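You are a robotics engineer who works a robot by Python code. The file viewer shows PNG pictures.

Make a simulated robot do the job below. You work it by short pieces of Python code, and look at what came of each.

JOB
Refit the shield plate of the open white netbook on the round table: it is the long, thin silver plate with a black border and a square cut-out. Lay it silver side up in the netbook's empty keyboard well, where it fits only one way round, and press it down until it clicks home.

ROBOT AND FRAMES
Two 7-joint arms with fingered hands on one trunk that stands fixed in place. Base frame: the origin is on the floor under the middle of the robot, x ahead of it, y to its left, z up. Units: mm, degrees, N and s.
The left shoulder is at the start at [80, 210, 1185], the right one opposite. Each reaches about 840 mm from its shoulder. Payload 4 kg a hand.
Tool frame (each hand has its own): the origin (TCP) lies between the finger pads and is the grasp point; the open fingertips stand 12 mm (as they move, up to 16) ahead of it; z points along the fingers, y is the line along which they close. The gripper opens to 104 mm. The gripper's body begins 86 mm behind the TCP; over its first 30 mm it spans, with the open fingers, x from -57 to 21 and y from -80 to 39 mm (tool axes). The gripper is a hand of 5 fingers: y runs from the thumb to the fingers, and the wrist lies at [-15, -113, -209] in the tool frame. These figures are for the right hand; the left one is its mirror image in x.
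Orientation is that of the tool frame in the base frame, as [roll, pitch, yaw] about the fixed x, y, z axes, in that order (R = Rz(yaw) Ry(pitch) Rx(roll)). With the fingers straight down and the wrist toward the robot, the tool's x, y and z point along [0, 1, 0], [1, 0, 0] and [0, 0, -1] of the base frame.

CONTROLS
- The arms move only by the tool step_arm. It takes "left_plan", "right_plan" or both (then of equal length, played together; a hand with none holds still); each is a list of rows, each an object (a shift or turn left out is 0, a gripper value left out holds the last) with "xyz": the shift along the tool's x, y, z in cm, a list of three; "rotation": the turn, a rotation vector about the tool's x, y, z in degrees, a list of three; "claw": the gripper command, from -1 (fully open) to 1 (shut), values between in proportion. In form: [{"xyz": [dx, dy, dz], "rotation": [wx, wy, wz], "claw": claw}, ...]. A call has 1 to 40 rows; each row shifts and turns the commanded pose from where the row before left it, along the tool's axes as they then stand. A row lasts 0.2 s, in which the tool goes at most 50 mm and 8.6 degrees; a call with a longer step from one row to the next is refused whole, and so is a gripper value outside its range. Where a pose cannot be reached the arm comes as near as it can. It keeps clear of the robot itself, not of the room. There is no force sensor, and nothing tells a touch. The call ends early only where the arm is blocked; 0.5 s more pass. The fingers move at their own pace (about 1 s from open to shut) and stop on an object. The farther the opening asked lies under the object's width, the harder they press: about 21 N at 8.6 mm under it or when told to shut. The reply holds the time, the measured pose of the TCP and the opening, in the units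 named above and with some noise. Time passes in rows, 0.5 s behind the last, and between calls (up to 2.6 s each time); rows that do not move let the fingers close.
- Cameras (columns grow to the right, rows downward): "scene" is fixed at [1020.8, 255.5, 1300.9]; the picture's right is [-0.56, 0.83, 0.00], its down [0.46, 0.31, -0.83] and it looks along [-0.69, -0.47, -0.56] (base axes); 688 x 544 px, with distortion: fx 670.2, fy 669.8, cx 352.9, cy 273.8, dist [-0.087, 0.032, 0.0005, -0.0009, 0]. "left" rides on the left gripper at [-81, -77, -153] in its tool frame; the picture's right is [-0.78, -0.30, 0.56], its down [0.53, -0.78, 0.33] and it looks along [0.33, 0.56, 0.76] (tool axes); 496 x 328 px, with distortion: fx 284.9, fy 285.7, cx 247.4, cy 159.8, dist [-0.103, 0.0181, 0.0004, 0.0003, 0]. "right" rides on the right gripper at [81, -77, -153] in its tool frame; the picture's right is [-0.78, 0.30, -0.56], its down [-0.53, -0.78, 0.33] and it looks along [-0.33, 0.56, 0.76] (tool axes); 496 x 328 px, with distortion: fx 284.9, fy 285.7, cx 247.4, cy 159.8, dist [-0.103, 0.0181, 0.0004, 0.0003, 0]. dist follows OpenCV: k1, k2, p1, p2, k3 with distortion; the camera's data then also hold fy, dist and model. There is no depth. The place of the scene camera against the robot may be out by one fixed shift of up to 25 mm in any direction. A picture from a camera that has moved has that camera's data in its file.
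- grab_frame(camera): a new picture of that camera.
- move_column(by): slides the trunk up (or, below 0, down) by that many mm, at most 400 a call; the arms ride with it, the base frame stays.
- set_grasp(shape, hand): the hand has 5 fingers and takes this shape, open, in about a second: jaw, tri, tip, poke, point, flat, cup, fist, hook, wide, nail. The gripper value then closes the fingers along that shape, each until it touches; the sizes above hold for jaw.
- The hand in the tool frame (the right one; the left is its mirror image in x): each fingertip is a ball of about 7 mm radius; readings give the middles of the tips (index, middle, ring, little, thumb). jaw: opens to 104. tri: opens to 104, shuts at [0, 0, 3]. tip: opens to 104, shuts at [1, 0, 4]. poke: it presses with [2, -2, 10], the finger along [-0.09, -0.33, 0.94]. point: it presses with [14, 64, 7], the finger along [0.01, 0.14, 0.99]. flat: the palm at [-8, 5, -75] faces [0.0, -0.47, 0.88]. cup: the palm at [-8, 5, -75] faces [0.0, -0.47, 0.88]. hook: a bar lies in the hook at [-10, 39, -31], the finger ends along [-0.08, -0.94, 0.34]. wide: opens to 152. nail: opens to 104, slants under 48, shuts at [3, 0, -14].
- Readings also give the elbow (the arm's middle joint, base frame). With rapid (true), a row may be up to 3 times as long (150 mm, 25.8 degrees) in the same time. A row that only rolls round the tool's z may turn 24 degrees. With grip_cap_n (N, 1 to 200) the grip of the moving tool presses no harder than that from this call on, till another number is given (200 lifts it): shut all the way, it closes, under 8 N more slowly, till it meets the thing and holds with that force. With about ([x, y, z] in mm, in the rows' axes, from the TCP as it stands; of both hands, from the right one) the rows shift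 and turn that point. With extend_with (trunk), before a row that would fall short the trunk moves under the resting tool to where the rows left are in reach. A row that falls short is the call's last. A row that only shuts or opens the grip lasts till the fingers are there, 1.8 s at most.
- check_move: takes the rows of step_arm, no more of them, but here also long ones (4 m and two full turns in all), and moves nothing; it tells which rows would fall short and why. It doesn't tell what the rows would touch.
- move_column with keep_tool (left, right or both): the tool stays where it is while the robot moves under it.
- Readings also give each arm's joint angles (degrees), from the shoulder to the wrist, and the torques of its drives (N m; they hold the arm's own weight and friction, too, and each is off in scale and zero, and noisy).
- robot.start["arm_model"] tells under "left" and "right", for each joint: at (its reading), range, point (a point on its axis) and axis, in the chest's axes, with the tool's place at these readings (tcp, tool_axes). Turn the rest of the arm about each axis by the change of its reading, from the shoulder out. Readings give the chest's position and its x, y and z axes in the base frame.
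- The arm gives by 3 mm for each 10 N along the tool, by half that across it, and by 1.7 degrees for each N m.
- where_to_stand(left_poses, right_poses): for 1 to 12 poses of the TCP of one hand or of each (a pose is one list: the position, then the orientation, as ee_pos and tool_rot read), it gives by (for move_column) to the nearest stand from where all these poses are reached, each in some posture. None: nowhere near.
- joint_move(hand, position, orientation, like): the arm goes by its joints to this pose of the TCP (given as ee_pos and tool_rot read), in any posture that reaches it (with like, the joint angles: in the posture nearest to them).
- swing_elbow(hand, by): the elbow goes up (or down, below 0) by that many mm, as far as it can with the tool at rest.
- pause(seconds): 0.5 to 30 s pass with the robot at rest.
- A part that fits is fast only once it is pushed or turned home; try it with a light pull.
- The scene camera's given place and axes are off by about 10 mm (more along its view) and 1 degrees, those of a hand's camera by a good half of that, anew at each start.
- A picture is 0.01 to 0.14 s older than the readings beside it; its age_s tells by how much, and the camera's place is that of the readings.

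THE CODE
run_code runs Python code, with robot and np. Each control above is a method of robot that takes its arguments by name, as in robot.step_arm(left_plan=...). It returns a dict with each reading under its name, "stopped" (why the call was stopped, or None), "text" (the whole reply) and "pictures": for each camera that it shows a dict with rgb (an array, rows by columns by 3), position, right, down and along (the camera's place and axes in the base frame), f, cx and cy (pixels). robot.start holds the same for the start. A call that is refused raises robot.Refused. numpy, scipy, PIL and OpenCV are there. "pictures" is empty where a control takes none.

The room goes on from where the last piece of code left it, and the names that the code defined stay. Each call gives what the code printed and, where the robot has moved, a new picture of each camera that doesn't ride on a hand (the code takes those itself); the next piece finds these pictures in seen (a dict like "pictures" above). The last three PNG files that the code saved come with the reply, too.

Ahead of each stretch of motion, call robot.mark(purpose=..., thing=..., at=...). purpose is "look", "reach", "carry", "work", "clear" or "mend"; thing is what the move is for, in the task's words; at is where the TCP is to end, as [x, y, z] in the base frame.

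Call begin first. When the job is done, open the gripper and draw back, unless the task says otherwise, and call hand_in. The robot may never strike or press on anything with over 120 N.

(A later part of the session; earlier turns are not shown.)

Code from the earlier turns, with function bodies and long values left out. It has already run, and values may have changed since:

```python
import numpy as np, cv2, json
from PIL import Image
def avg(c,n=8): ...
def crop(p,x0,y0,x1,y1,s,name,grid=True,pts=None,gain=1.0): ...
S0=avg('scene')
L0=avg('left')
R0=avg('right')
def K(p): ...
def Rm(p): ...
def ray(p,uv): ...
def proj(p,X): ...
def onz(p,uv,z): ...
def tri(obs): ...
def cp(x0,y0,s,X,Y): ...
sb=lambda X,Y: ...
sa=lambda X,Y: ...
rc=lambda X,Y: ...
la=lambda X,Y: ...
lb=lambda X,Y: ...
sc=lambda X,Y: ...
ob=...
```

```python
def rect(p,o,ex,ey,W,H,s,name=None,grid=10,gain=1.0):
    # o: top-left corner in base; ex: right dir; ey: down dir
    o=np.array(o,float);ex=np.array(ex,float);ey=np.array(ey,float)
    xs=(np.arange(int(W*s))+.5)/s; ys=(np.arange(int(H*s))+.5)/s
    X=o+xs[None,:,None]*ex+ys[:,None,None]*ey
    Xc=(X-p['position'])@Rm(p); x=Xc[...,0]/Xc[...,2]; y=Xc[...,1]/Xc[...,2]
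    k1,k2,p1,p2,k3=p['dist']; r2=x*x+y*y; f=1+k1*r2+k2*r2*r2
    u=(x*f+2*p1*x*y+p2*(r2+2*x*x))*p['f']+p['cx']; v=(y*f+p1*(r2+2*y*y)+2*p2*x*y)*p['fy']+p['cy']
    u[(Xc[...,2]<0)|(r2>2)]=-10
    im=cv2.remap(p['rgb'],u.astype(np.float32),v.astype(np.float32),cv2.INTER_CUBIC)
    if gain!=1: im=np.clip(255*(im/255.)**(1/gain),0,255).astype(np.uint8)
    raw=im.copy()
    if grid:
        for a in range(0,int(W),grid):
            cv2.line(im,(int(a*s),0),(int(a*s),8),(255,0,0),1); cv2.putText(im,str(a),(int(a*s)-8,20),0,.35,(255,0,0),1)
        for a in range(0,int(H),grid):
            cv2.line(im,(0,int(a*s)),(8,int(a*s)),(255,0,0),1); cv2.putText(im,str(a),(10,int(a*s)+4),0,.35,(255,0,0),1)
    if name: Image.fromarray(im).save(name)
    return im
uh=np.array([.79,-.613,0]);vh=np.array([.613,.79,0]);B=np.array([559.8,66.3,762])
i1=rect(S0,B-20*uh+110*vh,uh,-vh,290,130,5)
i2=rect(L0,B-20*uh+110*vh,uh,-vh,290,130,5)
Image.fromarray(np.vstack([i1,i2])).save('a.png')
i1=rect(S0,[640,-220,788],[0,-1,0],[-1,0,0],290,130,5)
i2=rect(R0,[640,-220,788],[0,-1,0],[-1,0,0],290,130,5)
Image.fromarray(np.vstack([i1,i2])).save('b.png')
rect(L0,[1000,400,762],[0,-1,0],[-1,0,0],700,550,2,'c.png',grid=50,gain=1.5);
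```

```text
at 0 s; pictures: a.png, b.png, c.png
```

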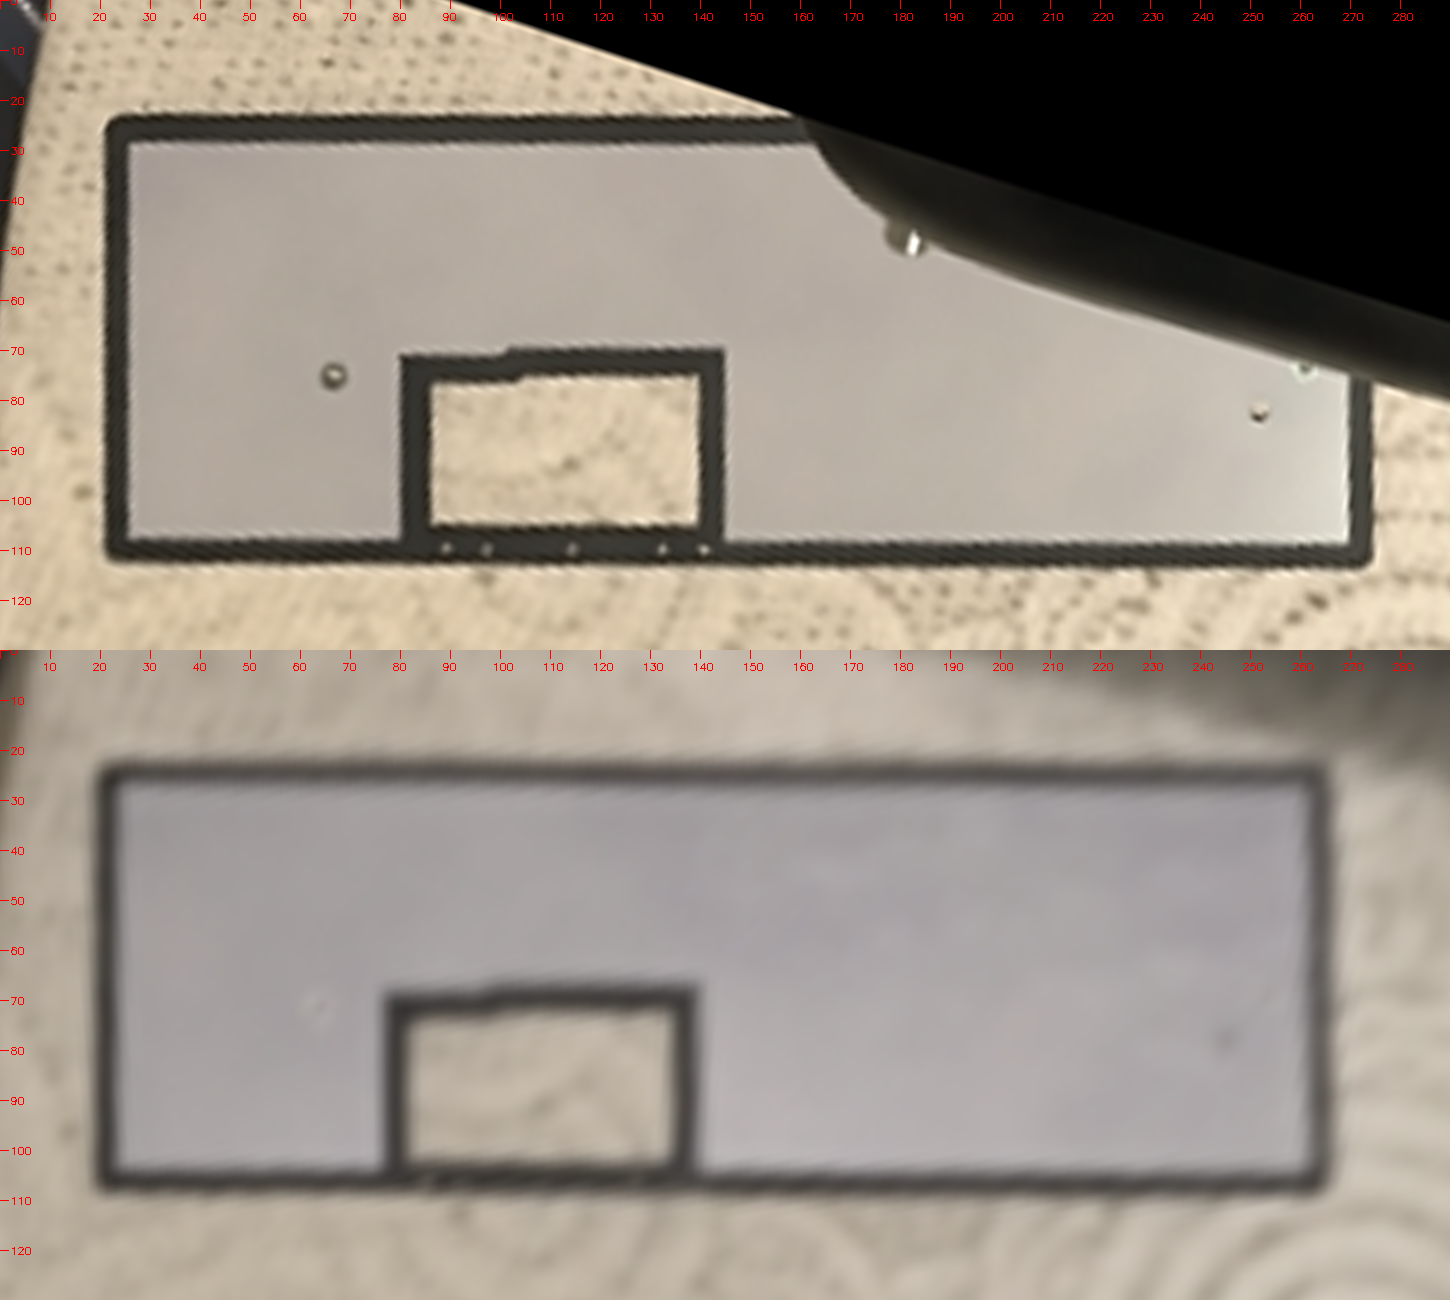

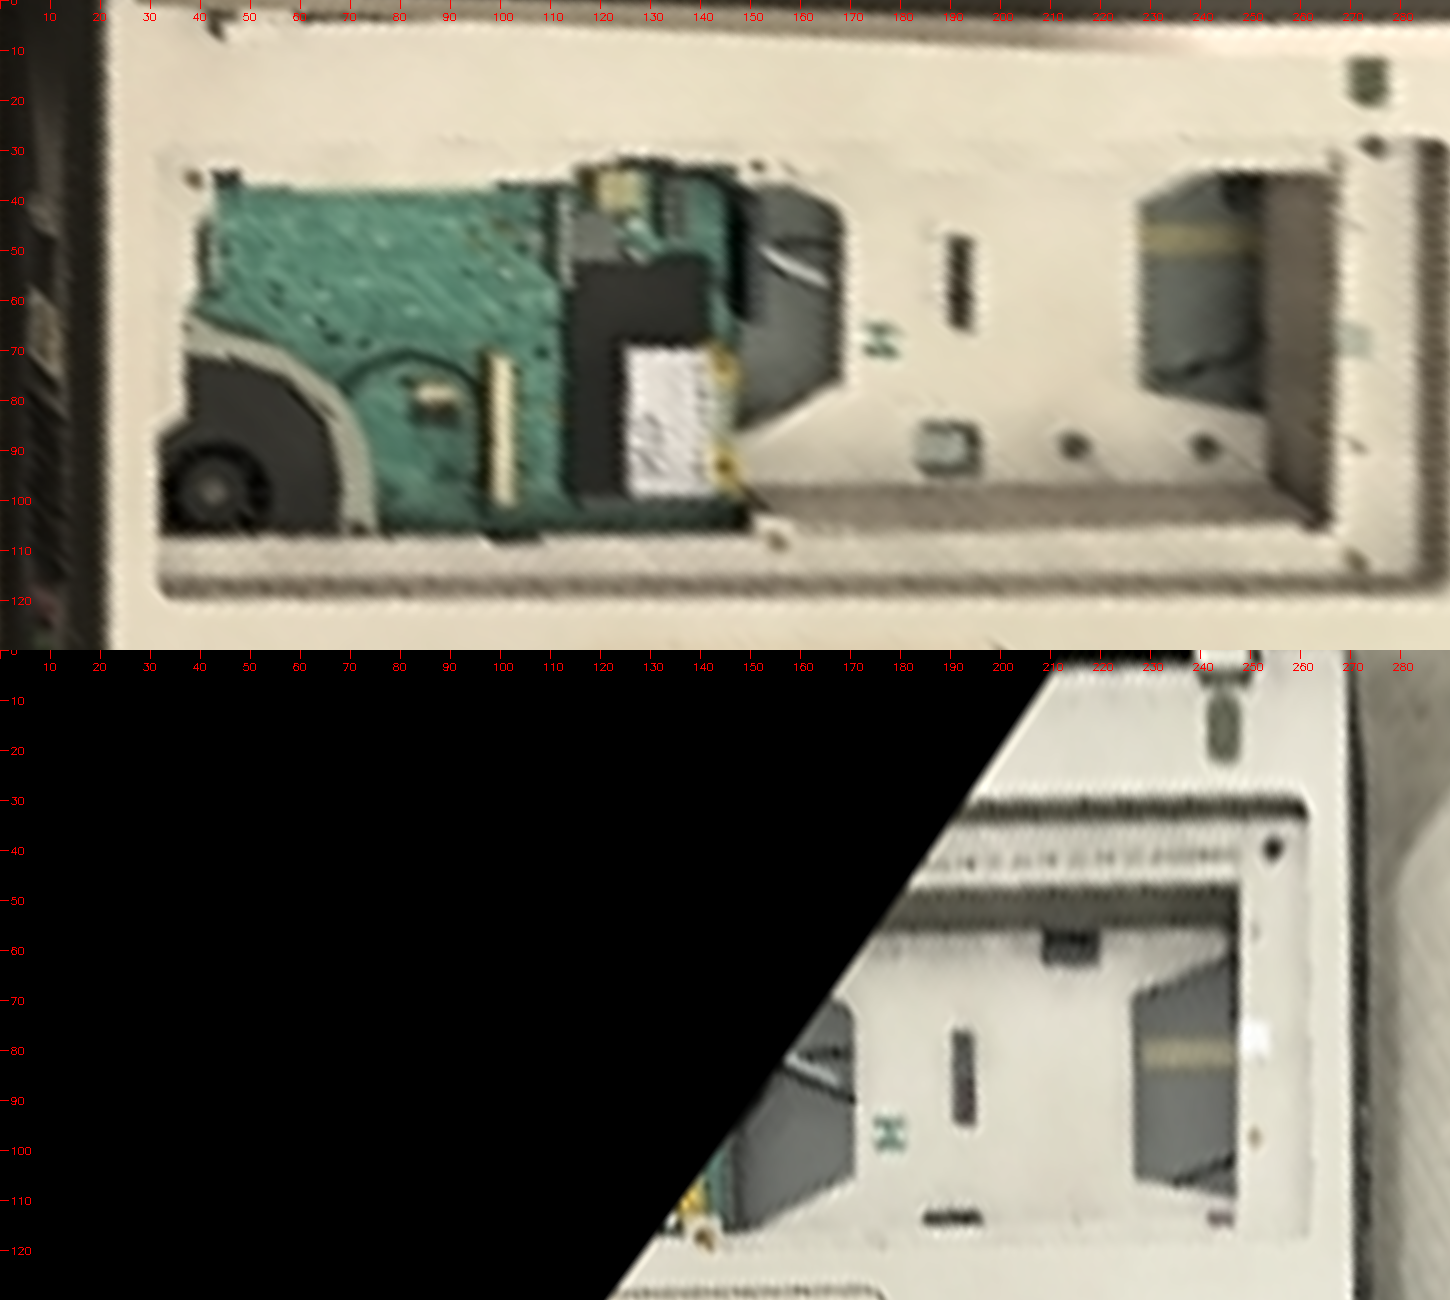

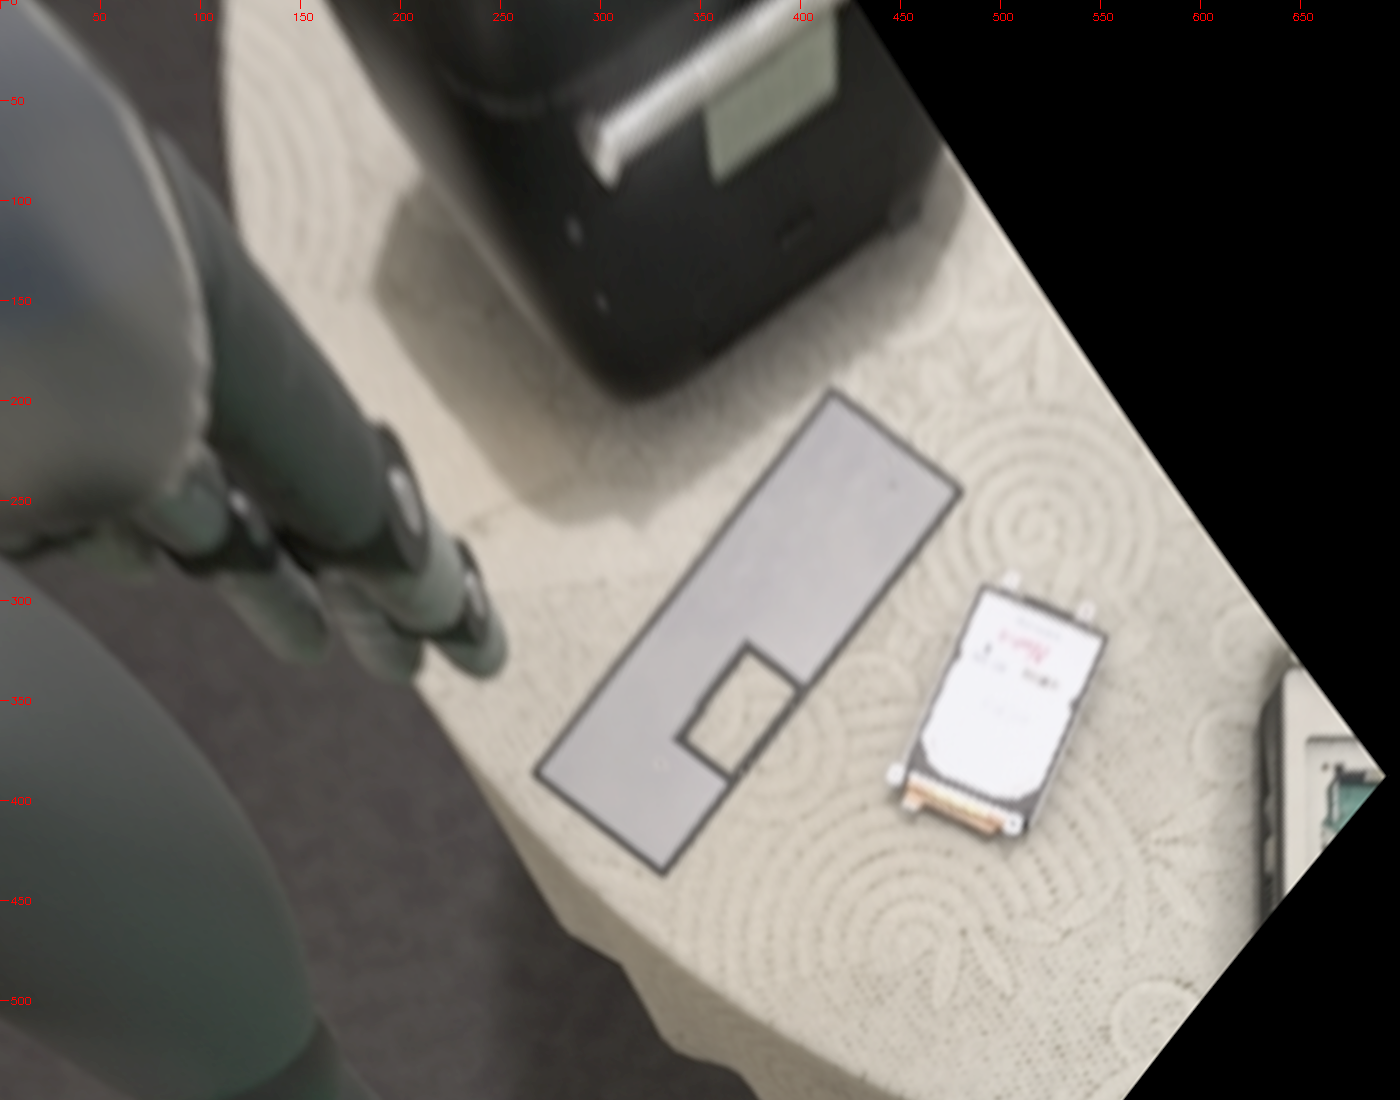

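```python
from scipy.spatial.transform import Rotation as Ro, Slerp
def RR(rpy): return Ro.from_euler('xyz',rpy,degrees=True).as_matrix()
def rpy(R): return Ro.from_matrix(R).as_euler('xyz',degrees=True)
def down(yaw): return RR([180,0,yaw])
CAM={'right':(np.array([81,-77,-153.]),np.array([[-0.78,0.30,-0.56],[-0.53,-0.78,0.33],[-0.33,0.56,0.76]]).T)}
st=robot.grab_frame(camera='right'); print([k for k in st.keys()])
Rt=RR(robot.start['right_tool_rot']); 
cR=Rt.T@Rm(R0); cP=Rt.T@(R0['position']-np.array(robot.start['right_ee_pos'])); print(np.round(cR*1000),cP)
def fake(pos,R):
    q=dict(R0); M=R@cR; q['position']=np.array(pos)+R@cP; q['right'],q['down'],q['along']=M.T; return q
well=np.array([[612,-240,792],[612,-487,792],[524,-487,792],[524,-240,792]])
for pos,yaw in [((465,-365,920),110),((450,-420,920),105),((440,-440,900),100),((470,-440,900),100),((480,-440,880),95),((500,-450,900),90),((520,-450,900),90),((430,-430,880),110)]:
    print(pos,yaw,proj(fake(pos,down(yaw)),well).round().tolist())
print(robot.where_to_stand(right_poses=[[680,42,756,180,0,142],[680,42,860,180,0,142],[585,-350,785,180,0,90],[570,-460,800,180,0,90],[570,-270,800,180,0,90]])['text'])
# border widths -> thickness
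im=rect(S0,B-20*uh+110*vh,uh,-vh,290,130,10,grid=0).astype(float).mean(2)
def edges(pr,s=10):
    lo=pr.min(); i=pr.argmin(); a=pr[:8].mean(); b=pr[-8:].mean()
    l=np.where(pr[:i]>(a+lo)/2)[0].max(); r=i+np.where(pr[i:]>(b+lo)/2)[0].min()
    return l/s,r/s,(r-l)/s
for x in [400,600,1000,1400]: print(x,edges(im[180:330,x-40:x+40].mean(1)),edges(im[1020:1170,x-40:x+40].mean(1)))
print(edges(im[650:800,1150:1350].mean(1)),edges(im[400:1000,170:320].mean(0)),edges(im[850:1000,2640:2790].mean(0)))
```

```text
['stopped', 'text', 'taken', 'pictures']
[[-776. -535. -334.]
 [ 295. -776.  557.]
 [-557.  334.  760.]] [  83.1  -76.6 -152.7]
(465, -365, 920) 110 [[194.0, 84.0], [310.0, 226.0], [280.0, 277.0], [141.0, 114.0]]
(450, -420, 920) 105 [[160.0, 42.0], [286.0, 180.0], [257.0, 228.0], [105.0, 71.0]]
(440, -440, 900) 100 [[141.0, 13.0], [283.0, 151.0], [257.0, 200.0], [84.0, 44.0]]
(470, -440, 900) 100 [[123.0, 22.0], [275.0, 166.0], [246.0, 221.0], [60.0, 58.0]]
(480, -440, 880) 95 [[101.0, 11.0], [277.0, 158.0], [251.0, 220.0], [33.0, 57.0]]
(500, -450, 900) 90 [[56.0, 30.0], [250.0, 164.0], [226.0, 230.0], [-14.0, 88.0]]
(520, -450, 900) 90 [[42.0, 41.0], [245.0, 177.0], [219.0, 248.0], [-33.0, 104.0]]
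(430, -430, 880) 110 [[193.0, 16.0], [313.0, 167.0], [283.0, 211.0], [138.0, 34.0]]
by: None
400 (np.float64(4.7), np.float64(10.4), np.float64(5.7)) (np.float64(5.9), np.float64(10.8), np.float64(4.9))
600 (np.float64(4.8), np.float64(10.5), np.float64(5.7)) (np.float64(5.9), np.float64(10.9), np.float64(5.0))
1000 (np.float64(5.0), np.float64(10.6), np.float64(5.6)) (np.float64(2.9), np.float64(10.9), np.float64(8.0))
1400 (np.float64(5.1), np.float64(10.8), np.float64(5.7)) (np.float64(7.9), np.float64(11.1), np.float64(3.2))
(np.float64(4.6), np.float64(10.3), np.float64(5.7)) (np.float64(3.8), np.float64(8.7), np.float64(4.9)) (np.float64(5.7), np.float64(10.7), np.float64(5.0))
at 0 s; pictures: scene
```

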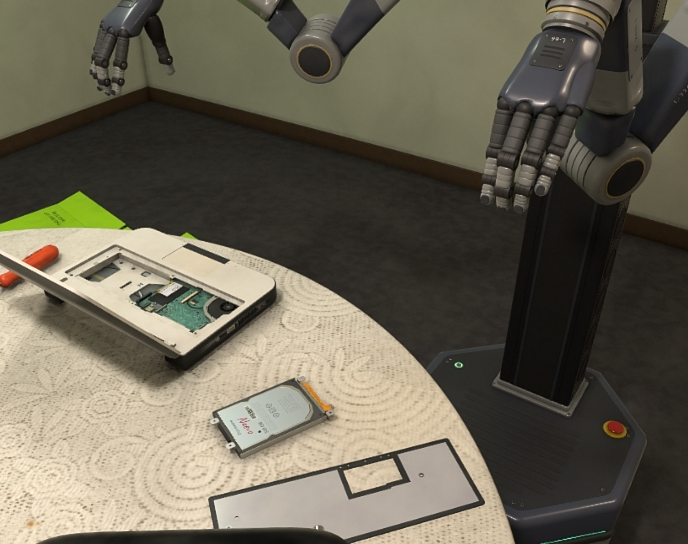

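```python
for p in [[680,42,756,180,0,142],[680,42,860,180,0,142],[585,-350,785,180,0,90],[570,-460,800,180,0,90],[570,-270,800,180,0,90]]:
    print(p,robot.where_to_stand(right_poses=[p])['text'],'| L',robot.where_to_stand(left_poses=[p])['text'])
AM=robot.start['arm_model']
def fk(side,q,chest=np.array([2.3,-3.4,1185.1]),full=False):
    m=AM[side]; R=np.eye(3); t=np.zeros(3); pts=[]
    for i in range(7):
        a=np.array(m['axis'][i]);a/=np.linalg.norm(a);p=np.array(m['point'][i])
        pts.append(R@p+t+chest)
        Ri=Ro.from_rotvec(a*np.radians(q[i]-m['at'][i])).as_matrix()
        t=t+R@(p-Ri@p); R=R@Ri
    P_=R@np.array(m['tcp'])+t+chest; Rt=R@np.array(m['tool_axes']).T
    return (P_,Rt,pts) if full else (P_,Rt)
from scipy.optimize import least_squares
def ik(side,pos,R,q0,dz=0,w=0.02):
    lo,hi=np.array(AM[side]['range']).T; ch=np.array([2.3,-3.4,1185.1+dz])
    def f(q):
        p,Rt=fk(side,q,ch); return np.r_[p-pos,Ro.from_matrix(Rt@R.T).as_rotvec()*300,w*(q-q0)]
    s=least_squares(f,np.clip(q0,lo+1e-3,hi-1e-3),bounds=(lo,hi)); r=f(s.x)
    return s.x,np.linalg.norm(r[:3]),np.degrees(np.linalg.norm(r[3:6])/300)
q0=np.array(AM['right']['at'])
for dz in [0,-100,-200]:
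  for p in [[680,42,756,180,0,142],[680,42,860,180,0,142],[585,-350,785,180,0,90],[570,-460,800,180,0,90],[570,-270,800,180,0,90]]:
    q,e,a=ik('right',np.array(p[:3]),RR(p[3:]),q0,dz);print(dz,p,q,round(e,1),round(a,1))
```

```text
[680, 42, 756, 180, 0, 142] by: -200.0 | L by: None
[680, 42, 860, 180, 0, 142] by: -100.0 | L by: None
[585, -350, 785, 180, 0, 90] by: 0.0 | L by: None
[570, -460, 800, 180, 0, 90] by: -100.0 | L by: None
[570, -270, 800, 180, 0, 90] by: 0.0 | L by: None
0 [680, 42, 756, 180, 0, 142] [-15.7  67.5 -18.1   2.   49.4 -42.  -54.1] 4.3 0.5
0 [680, 42, 860, 180, 0, 142] [ -9.7  66.6 -28.2  26.2  46.6 -58.8 -36.1] 0.0 0.0
0 [585, -350, 785, 180, 0, 90] [ 42.1  32.6 -33.2  72.   24.4 -63.4 -11.3] 0.0 0.0
0 [570, -460, 800, 180, 0, 90] [ 50.2  40.  -28.2  62.5  34.3 -65.3 -27.6] 0.0 0.0
0 [570, -270, 800, 180, 0, 90] [ 37.8  27.6 -37.9  83.2  16.3 -68.1   1.5] 0.0 0.0
-100 [680, 42, 756, 180, 0, 142] [ -9.8  66.4 -28.   25.7  46.6 -58.3 -36.5] 0.0 0.0
-100 [680, 42, 860, 180, 0, 142] [ -7.9  73.7 -29.2  33.2  46.4 -70.2 -29.2] 0.0 0.0
-100 [585, -350, 785, 180, 0, 90] [ 42.   40.9 -32.   81.   26.7 -78.8  -6.1] 0.0 0.0
-100 [570, -460, 800, 180, 0, 90] [ 50.6  47.7 -27.1  70.8  35.2 -79.2 -20.9] 0.0 0.0
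-100 [570, -270, 800, 180, 0, 90] [ 36.3  37.8 -35.7  91.3  20.7 -84.2   5.8] 0.0 0.0
-200 [680, 42, 756, 180, 0, 142] [ -7.9  73.3 -29.2  33.1  46.4 -69.8 -29.4] 0.0 0.0
-200 [680, 42, 860, 180, 0, 142] [ -8.9  85.2 -27.9  29.8  47.2 -78.5 -27. ] 0.0 0.0
-200 [585, -350, 785, 180, 0, 90] [ 40.3  53.1 -29.   83.6  31.2 -92.   -1.5] 0.0 0.0
-200 [570, -460, 800, 180, 0, 90] [ 49.4  59.2 -24.8  72.5  38.3 -90.9 -15.7] 0.0 0.0
-200 [570, -270, 800, 180, 0, 90] [ 33.4  51.7 -31.4  93.   26.9 -98.3   9.8] 0.0 0.0
at 0 s; pictures: scene
```

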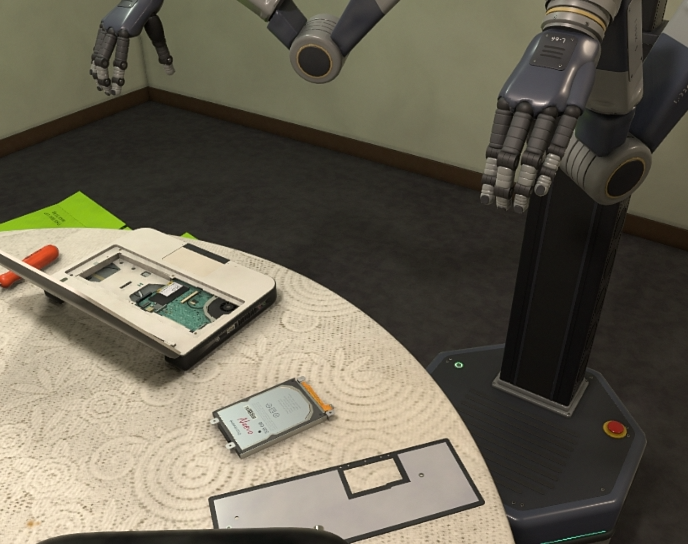

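```python
from scipy.interpolate import CubicSpline, PchipInterpolator
LAST=robot.start
def pose(side='right',r=None):
    r=r or LAST; return np.array(r[side+'_ee_pos']),RR(r[side+'_tool_rot'])
def claw(gap): return float(np.clip(1-2*gap/104,-1,1))
def rows_from(p0,R0_,poses,claws=None):
    rows=[];p,R=p0,R0_
    for i,(pn,Rn) in enumerate(poses):
        row={'xyz':(R.T@(pn-p)/10).tolist(),'rotation':Ro.from_matrix(R.T@Rn).as_rotvec(degrees=True).tolist()}
        if claws is not None and claws[i] is not None: row['claw']=float(claws[i])
        rows.append(row);p,R=pn,Rn
    return rows
def path(p0,R0_,wps,vmax=40,wmax=7,nmin=2):
    ps=np.array([p0]+[np.array(w[0],float) for w in wps]); Rs=[R0_]+[w[1] for w in wps]
    rv=np.array([Ro.from_matrix(R@R0_.T).as_rotvec(degrees=True) for R in Rs])
    d=np.maximum(np.linalg.norm(np.diff(ps,axis=0),axis=1)/vmax,np.linalg.norm(np.diff(rv,axis=0),axis=1)/wmax)+1e-6
    s=np.r_[0,np.cumsum(d)]; f=PchipInterpolator(s,np.c_[ps,rv])
    n=max(nmin,int(np.ceil(s[-1]+1.5)))
    while True:
        w=np.minimum(1,np.minimum(np.arange(n)+1,n-np.arange(n))/2.5); t=np.cumsum(w)/w.sum()*s[-1]
        V=f(np.r_[0,t])
        if np.linalg.norm(np.diff(V[:,:3],axis=0),axis=1).max()<=min(49,vmax*1.2) and np.linalg.norm(np.diff(V[:,3:],axis=0),axis=1).max()<=min(8.4,wmax*1.2): break
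        n+=1
    return [(v[:3],Ro.from_rotvec(v[3:],degrees=True).as_matrix()@R0_) for v in V[1:]]
def show(r,side='right'):
    print(r['stopped'],'t',r['time_s'],*[f"\n {k}: {r[side+'_'+k]}" for k in ['ee_pos','tool_rot','finger_gap','fingertips','joint angles','joint torques','elbow']],'\n chest',r['chest position'])
CMD={}
def go(wps,side='right',gap=None,gap0=None,vmax=40,wmax=7,nmin=2,check=False,**kw):
    global LAST
    p0,R0_=CMD.get(side) or pose(side)
    ps=path(p0,R0_,wps,vmax,wmax,nmin); cl=None
    if gap is not None:
        g0=gap if gap0 is None else gap0
        cl=[claw(g0+(gap-g0)*min(1,(i+1)/max(1,len(ps)-1))) for i in range(len(ps))]
    rows=rows_from(p0,R0_,ps,cl)
    if check: print(len(rows),robot.check_move(**{side+'_plan':rows})['text']); return
    r=robot.step_arm(**{side+'_plan':rows},**kw); LAST=r; CMD[side]=ps[-1]; show(r,side); 
    if r['stopped']: print(r['text']); CMD.pop(side)
    return r
robot.mark(purpose='reach',thing='shield plate',at=[455,-430,900])
r=robot.set_grasp(shape='nail',hand='right'); LAST=r; show(r)
N0=avg('right',3)
r=go([((455,-430,900),down(102))],gap=62,gap0=104)
R1=avg('right'); S1=avg('scene',4); st1=LAST
crop(R1,0,0,496,328,3,'a.png')
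crop(N0,0,0,496,328,2,'b.png')
```

```text
None t 0.9 
 ee_pos: [333.1, -615.4, 948.9] 
 tool_rot: [-179.9, -0.1, 90.0] 
 finger_gap: 103.3 
 fingertips: [[-0.5, 58.3, 2.7], [-9.3, -3.3, -42.1], [-24.9, -7.8, -50.2], [-36.3, -9.0, -56.4], [0.1, -59.6, 1.9]] 
 joint angles: [82.8, 49.0, -17.8, 77.9, 49.0, -102.4, -47.9] 
 joint torques: [-0.76, 12.79, 0.98, 5.01, 0.66, 0.51, 0.05] 
 elbow: [99.3, -421.7, 975.6] 
 chest [2.3, -3.4, 1185.1]
None t 3.6 
 ee_pos: [453.6, -429.4, 900.0] 
 tool_rot: [-179.9, 0.1, 101.9] 
 finger_gap: 62.2 
 fingertips: [[0.3, 37.8, -2.8], [-9.2, -3.7, -47.1], [-25.6, -7.0, -55.7], [-35.6, -8.1, -62.4], [-0.1, -38.5, -3.8]] 
 joint angles: [65.1, 34.0, -28.5, 95.3, 42.5, -94.6, -33.6] 
 joint torques: [-0.57, 9.56, 1.06, 5.39, 0.48, 0.55, 0.08] 
 elbow: [133.9, -354.9, 924.8] 
 chest [2.8, -1.4, 1184.8]
at 4 s; pictures: scene, a.png, b.png
```

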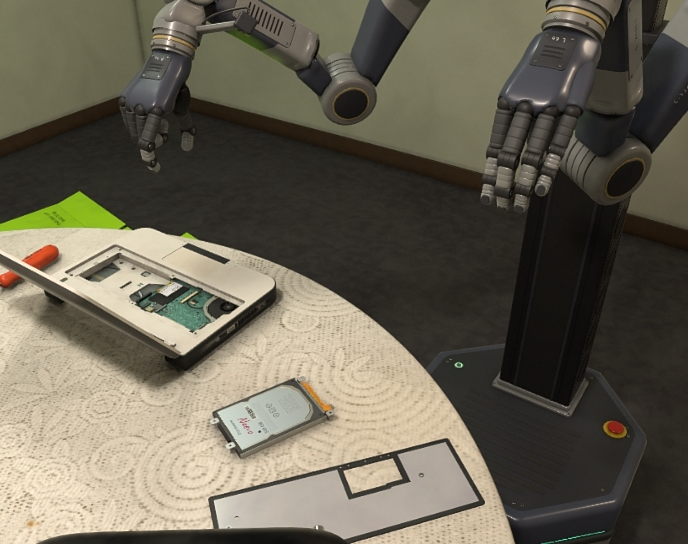

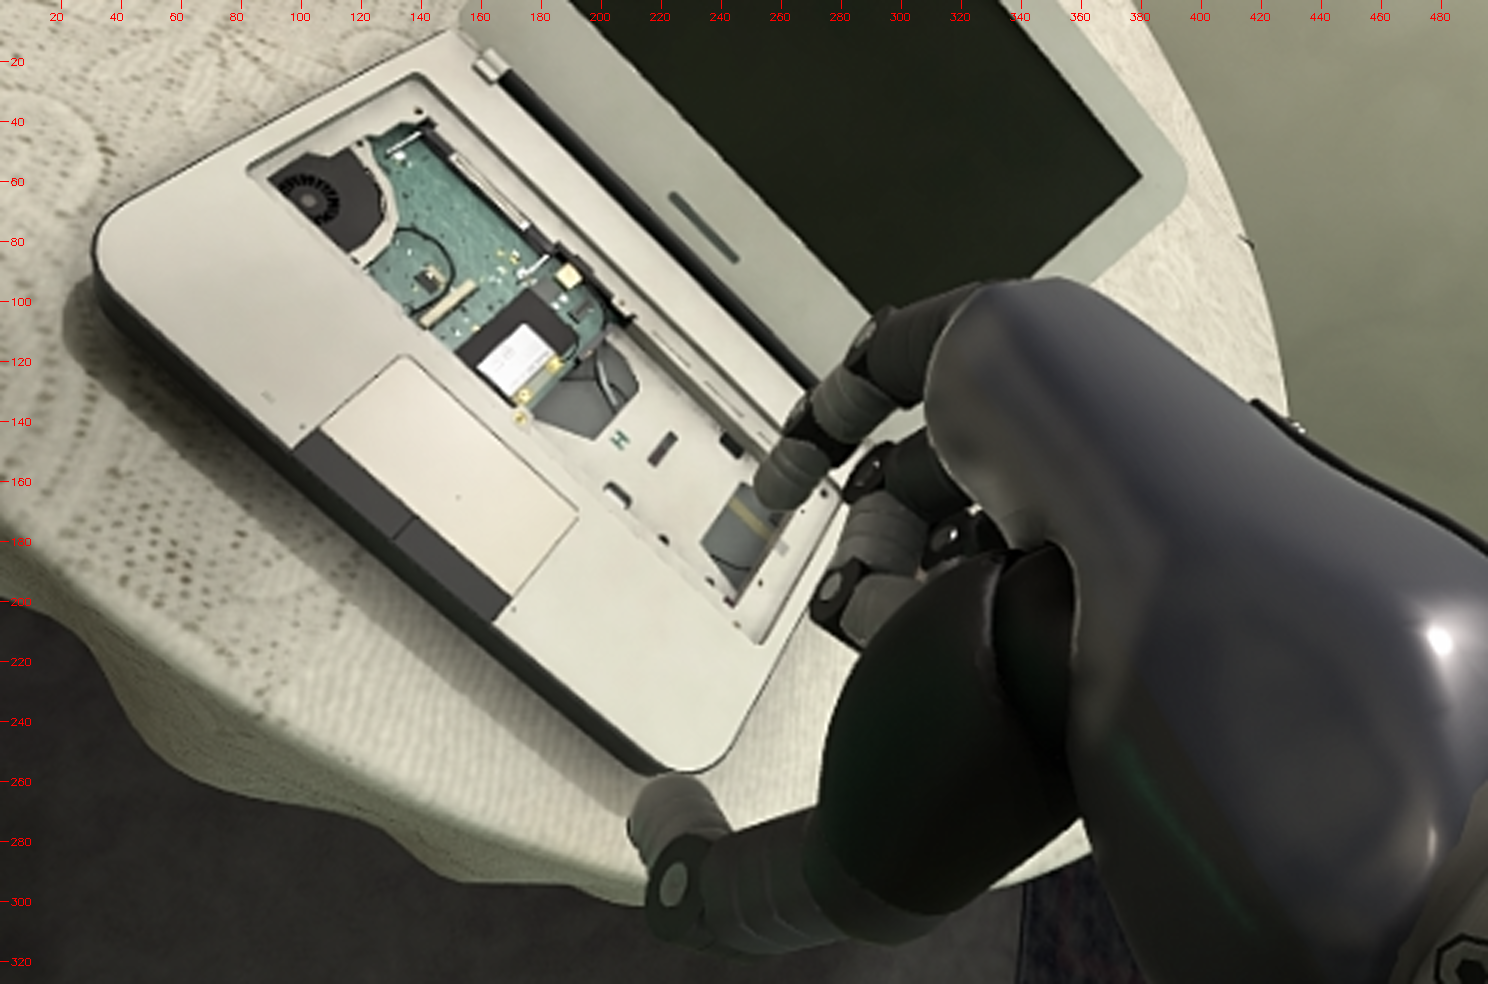

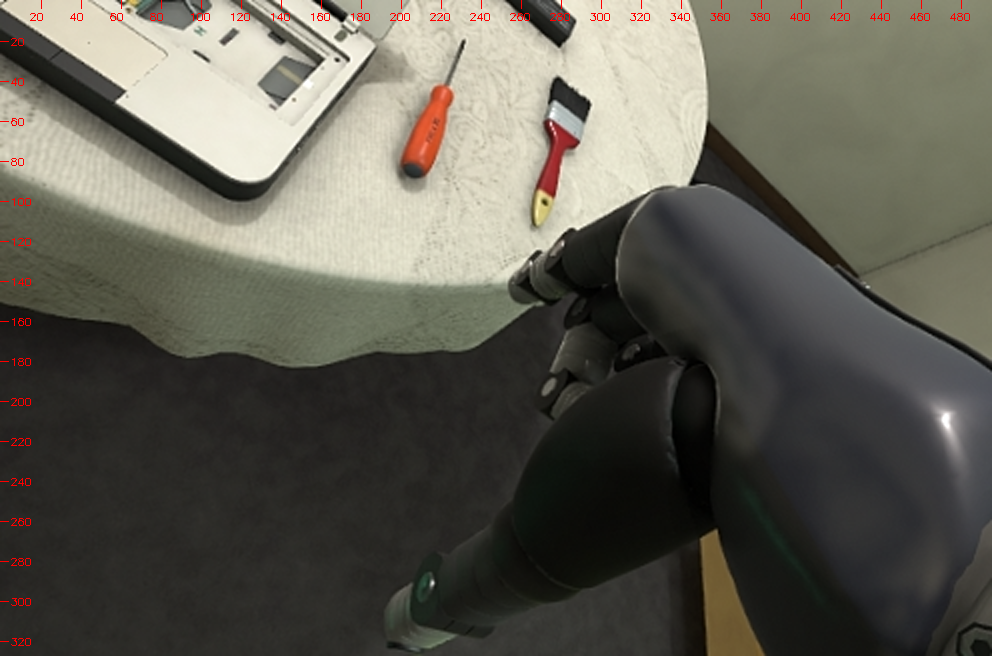

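```python
p,Rt=pose(); print(Rt.T@(R1['position']-p))
crop(R1,70,10,220,150,9,'a.png')
rect(R1,[640,-220,788],[0,-1,0],[-1,0,0],290,135,5,'b.png')
i1=cv2.resize(S1['rgb'][90:190,110:210],None,fx=8,fy=8,interpolation=cv2.INTER_CUBIC)
g=lambda im:np.clip(255*(im/255.)**(1/1.6),0,255).astype(np.uint8)
i2=cv2.resize(R1['rgb'][130:180,240:290],None,fx=8,fy=8,interpolation=cv2.INTER_CUBIC)
i3=cv2.resize(R1['rgb'][250:300,200:250],None,fx=8,fy=8,interpolation=cv2.INTER_CUBIC)
Image.fromarray(g(np.hstack([i1,np.vstack([i2,i3])]))).save('c.png')
```

```text
[  81.4  -76.6 -153.5]
at 4 s; pictures: a.png, b.png, c.png
```

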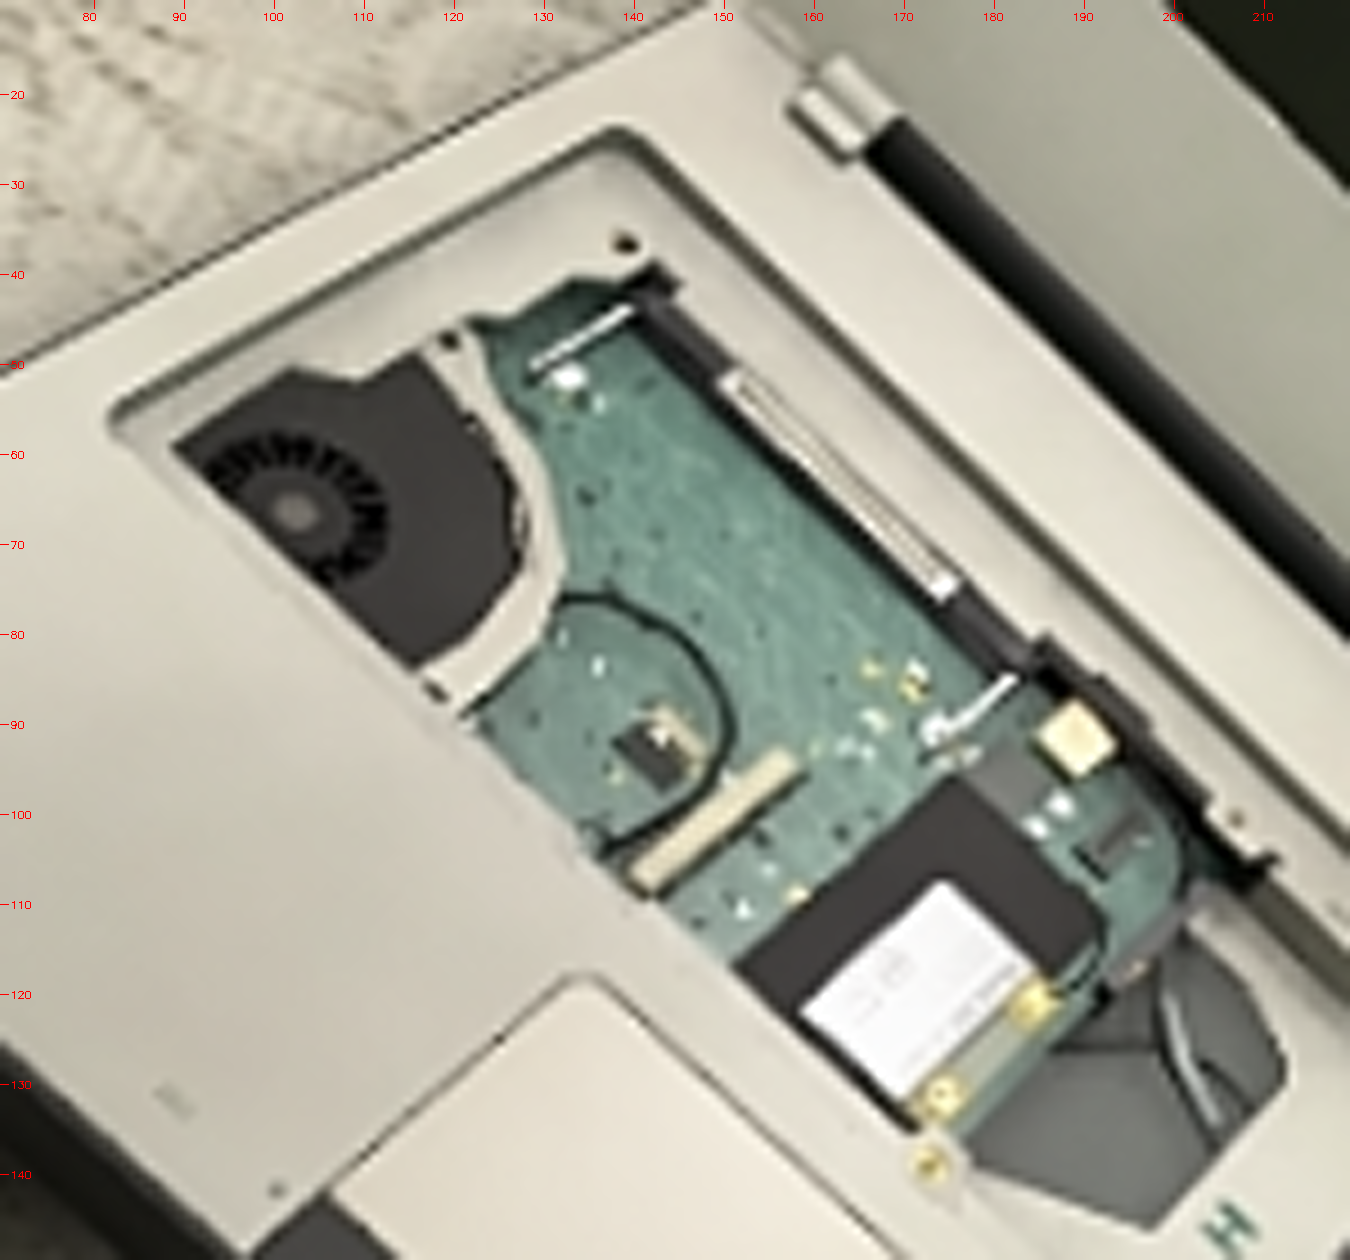

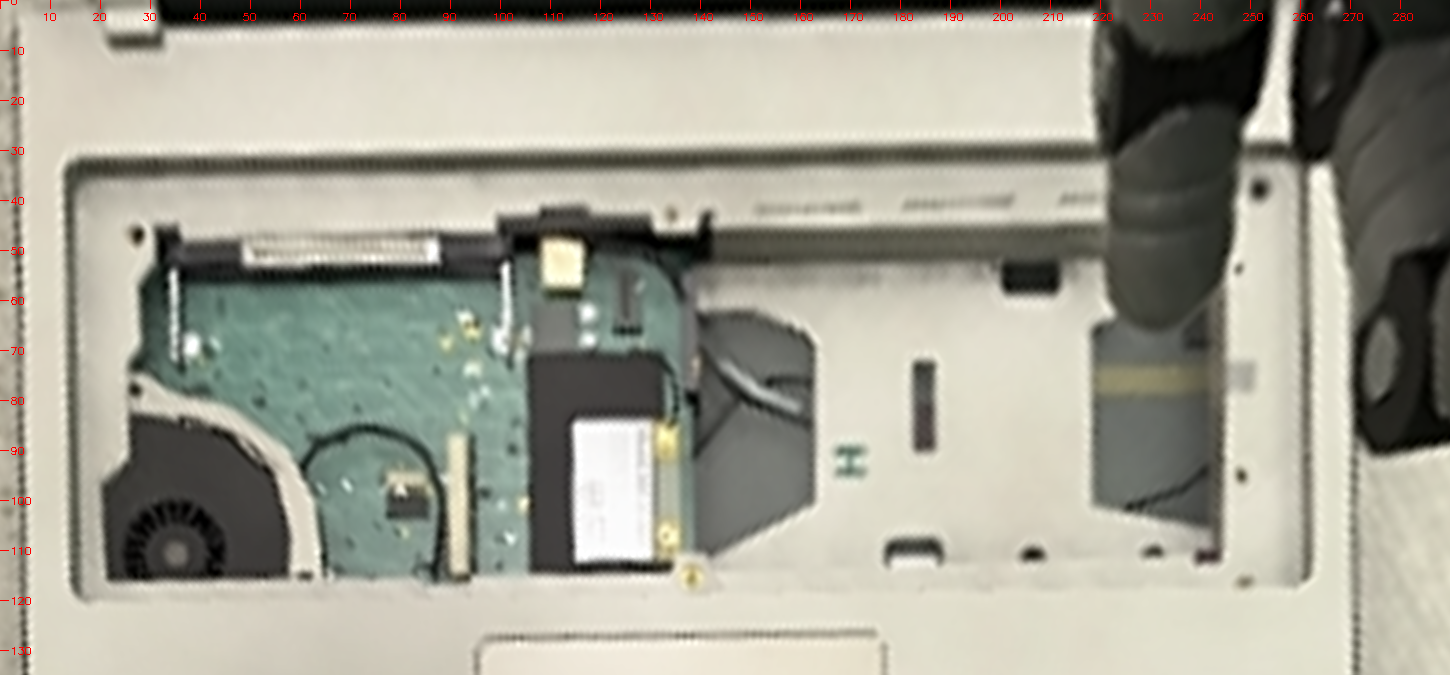

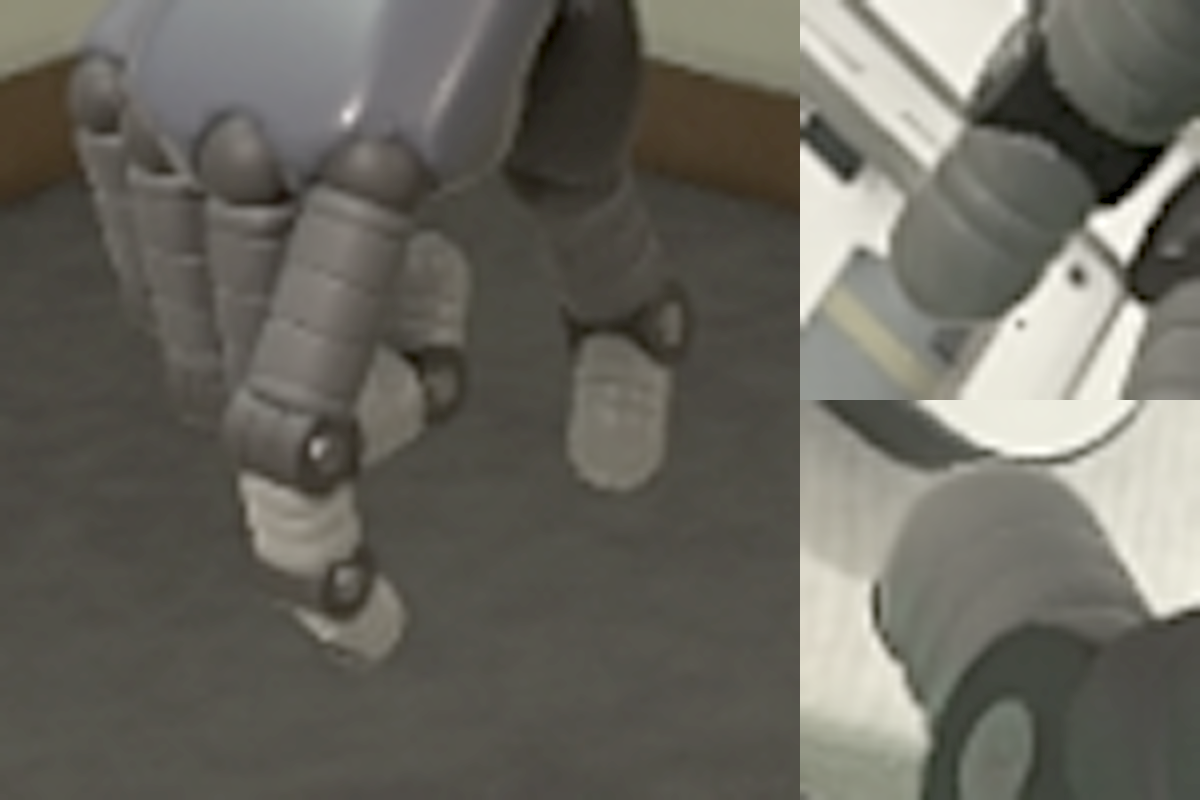

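```python
r1a=lambda X,Y:cp(70,10,9,X,Y); r1f=lambda X,Y:cp(0,0,3,X,Y)
VW={'S0':('scene',S0),'L0':('left',L0),'R0':('right',R0),'R1':('right',R1)}
nm={id(S0):'S0',id(L0):'L0',id(R0):'R0'}
OB={k:{nm[id(p)]:uv for p,uv in v} for k,v in ob.items()}
def add(view,d):
    for k,uv in d.items(): OB.setdefault(k,{})[view]=uv
add('R1',{'screwBL':r1a(626,243),'screwF':r1a(930,1163),'H':r1a(1230,1225),'fan':r1a(297,513),'con1':r1a(640,878),'con2':r1a(785,758),'screwBM':r1a(1237,819),'wellBL':r1a(617,122),'wellFL':r1a(104,420),
 'lab1':r1a(941,880),'lab2':r1a(800,1013),'screwR':r1f(760,583),'screwBR':r1f(824,493),'slot':r1f(663,449),'btn1':r1f(493,622),'btn2':r1f(512,597),'pad1':r1f(580,513),'wellFR':r1f(761,646),'btn3':r1f(292,448),'btn4':r1f(320,426)})
add('S0',{'fan':sa(1127,521),'con1':sa(946,428),'con2':sa(849,490),'screwBM':sa(555,499),'wellFL':sa(1233,490),'lab1':sa(762,460),'lab2':sa(859,397),'btn3':sa(1141,243),'btn4':sa(1109,266)})
add('L0',{'wellBL':lb(604,105)})
def corr(p,c):
    # c: shift (camera axes, mm), rotvec (camera axes, deg)
    q=dict(p); M=Rm(p); q['position']=np.array(p['position'])+M@c[:3]; M=M@Ro.from_rotvec(c[3:],degrees=True).as_matrix(); q['right'],q['down'],q['along']=M.T; return q
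def projf(p,X):
    Xc=(np.atleast_2d(X)-p['position'])@np.array([p['right'],p['down'],p['along']]).T; x=Xc[:,0]/Xc[:,2]; y=Xc[:,1]/Xc[:,2]
    k1,k2,p1,p2,k3=p['dist']; r2=x*x+y*y; f=1+k1*r2+k2*r2*r2
    return np.c_[(x*f+2*p1*x*y+p2*(r2+2*x*x))*p['f']+p['cx'],(y*f+p1*(r2+2*y*y)+2*p2*x*y)*p['fy']+p['cy']]
GROUPS={'plate':['A','B','C','D','cut1','cut2','hole','hole2','ci1','ci2','ci3','ci4'],'ledge':['screwBL','screwBR','screwR','screwF','screwBM'],'deck':['wellBL','wellBR','wellFL','wellFR','btn1','btn2','btn3','btn4','pad1']}
SIGP={}; EXTRA=[]
def BA(verbose=True):
    global CV,PT,MOUNT
    cams=['scene','left','right']; vs=list(VW); ks=[k for k in OB if len(OB[k])>=2]
    X0=np.array([tri([(VW[v][1],uv) for v,uv in OB[k].items()])[0] for k in ks])
    sig={'scene':np.array([12,12,16,.8,.8,.8]),'left':np.array([4,4,6,.5,.5,.5]),'right':np.array([4,4,6,.5,.5,.5])}
    idx={v:[i for i,k in enumerate(ks) if v in OB[k]] for v in vs}; uvs={v:np.array([OB[ks[i]][v] for i in idx[v]]).reshape(-1,2) for v in vs}
    def unpack(x):
        m={c:x[6*i:6*i+6] for i,c in enumerate(cams)}; e=x[18:18+6*len(vs)].reshape(-1,6); X=x[18+6*len(vs):].reshape(-1,3)
        return m,e,X,{v:corr(VW[v][1],m[VW[v][0]]+e[j]) for j,v in enumerate(vs)}
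    def f(x):
        m,e,X,C=unpack(x); r=[m[c]/sig[c] for c in cams]
        for j,v in enumerate(vs):
            r.append(e[j]/(np.array([.5,.5,.5,.08,.08,.08]) if VW[v][0]!='scene' else 0.001))
            if len(idx[v]): r.append(((projf(C[v],X[idx[v]])-uvs[v])/0.4).ravel())
        for g_,l in GROUPS.items():
            z=np.array([X[ks.index(k),2] for k in l if k in ks]); 
            if len(z)>1: r.append((z-z.mean())/0.3)
        for fn in EXTRA: r.append(fn(C,m))
        return np.concatenate(r)
    s=least_squares(f,np.r_[np.zeros(18+6*len(vs)),X0.ravel()],loss='soft_l1',f_scale=2,x_scale='jac')
    MOUNT,e,X,CV=unpack(s.x); PT=dict(zip(ks,X)); cov=np.linalg.inv(s.jac.T@s.jac); sd=np.sqrt(np.diag(cov))[18+6*len(vs):].reshape(-1,3)
    print({c:np.round(v,2).tolist() for c,v in MOUNT.items()},'cost',s.cost)
    if verbose:
        for i,k in enumerate(ks): print(k,PT[k],'sd',sd[i],{v:round(float(np.linalg.norm(projf(CV[v],PT[k])[0]-uv)),1) for v,uv in OB[k].items()})
BA()
```

```text
{'scene': [7.87, 7.63, 14.96, -0.07, 0.04, -0.17], 'left': [-0.29, 0.04, -0.9, -0.22, -0.42, 0.3], 'right': [1.43, -0.68, 0.94, -0.19, 0.02, 0.34]} cost 13.69395402525574
A [754.8 -79.6 761.9] sd [5.5 3.8 4.7] {'S0': 0.1, 'L0': 0.3}
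B [560.2  72.5 762. ] sd [4.4 3.8 4.7] {'S0': 0.2, 'L0': 0.2}
C [613.1 140.4 761.9] sd [4.7 4.2 4.7] {'S0': 0.1, 'L0': 0.2}
cut1 [681.4  31.5 761.9] sd [5.1 3.9 4.7] {'S0': 0.1, 'L0': 0.2}
cut2 [630.3  68.9 761.9] sd [4.8 3.9 4.7] {'S0': 0.2, 'L0': 0.3}
hole [618.   73.5 762. ] sd [4.7 3.9 4.7] {'S0': 0.2, 'L0': 0.3}
hole2 [756.1 -42.3 762. ] sd [5.5 3.9 4.7] {'S0': 0.2, 'L0': 0.5}
hdd dot [668.5 -88.8 769.4] sd [4.9 3.5 4.6] {'S0': 0.0, 'L0': 0.0}
hdd t1 [ 685.  -136.4  770.9] sd [5.  3.6 4.6] {'S0': 0.0, 'L0': 0.0}
hdd t2 [700.3 -99.9 770.8] sd [5.2 3.6 4.6] {'S0': 0.1, 'L0': 0.1}
hdd t3 [606.5 -43.7 770.7] sd [4.5 3.5 4.6] {'S0': 0.3, 'L0': 0.4}
screwBL [ 601.  -245.9  781.9] sd [4.5 3.4 4.6] {'S0': 0.1, 'L0': 0.3, 'R1': 0.2}
screwBR [ 608.4 -476.3  782. ] sd [4.9 4.  4.6] {'S0': 0.1, 'R0': 0.1, 'R1': 0.0}
screwR [ 549.8 -472.3  782. ] sd [4.6 3.8 4.6] {'S0': 0.4, 'R0': 0.1, 'R1': 0.2}
screwF [ 530.3 -359.6  781.9] sd [4.3 3.4 4.6] {'S0': 0.3, 'R0': 0.2, 'R1': 0.3}
H [ 561.1 -393.   771.5] sd [4.5 3.6 4.7] {'S0': 0.2, 'R0': 0.3, 'R1': 0.2}
slot [ 572.5 -409.1  771.4] sd [4.6 3.7 4.6] {'S0': 0.1, 'R0': 0.2, 'R1': 0.2}
pwr [ 625.8 -467.1  787.9] sd [5.  4.  4.6] {'S0': 0.2, 'R0': 0.3}
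wellBR [ 612.9 -483.8  786.3] sd [5.  4.  4.6] {'S0': 0.3, 'R0': 0.2}
wellFR [ 525.6 -483.9  786.6] sd [4.5 3.8 4.6] {'S0': 0.1, 'R0': 0.3, 'R1': 0.2}
pad1 [ 515.1 -397.8  786.5] sd [4.3 3.5 4.6] {'S0': 0.5, 'R0': 0.2, 'R1': 0.2}
btn1 [ 464.1 -398.5  786.5] sd [4.  3.4 4.6] {'S0': 0.1, 'R0': 0.0, 'R1': 0.1}
btn2 [ 474.9 -398.1  786.5] sd [4.1 3.4 4.6] {'S0': 0.2, 'R0': 0.2, 'R1': 0.1}
fan [ 537.4 -253.   779.1] sd [4.2 3.3 4.6] {'R1': 0.1, 'S0': 0.2}
con1 [ 533.9 -310.8  777.9] sd [4.2 3.3 4.6] {'R1': 0.2, 'S0': 0.2}
con2 [ 561.9 -310.9  777.8] sd [4.4 3.4 4.6] {'R1': 0.3, 'S0': 0.3}
screwBM [ 604. -356.  782.] sd [4.7 3.6 4.6] {'R1': 0.1, 'S0': 0.1}
wellBL [ 611.1 -234.   786.6] sd [4.6 3.4 4.6] {'R1': 0.3, 'L0': 0.5}
wellFL [ 523.8 -235.3  786.4] sd [4.1 3.2 4.6] {'R1': 0.2, 'S0': 0.3}
lab1 [ 564.9 -335.   777.7] sd [4.4 3.4 4.6] {'R1': 0.1, 'S0': 0.1}
lab2 [ 535.9 -335.4  777.5] sd [4.3 3.4 4.6] {'R1': 0.0, 'S0': 0.0}
btn3 [ 463.7 -316.6  786.5] sd [3.9 3.2 4.6] {'R1': 0.0, 'S0': 0.1}
btn4 [ 474.9 -316.8  786.4] sd [3.9 3.2 4.6] {'R1': 0.2, 'S0': 0.4}
at 4 s; pictures: none, as the robot has not moved
```

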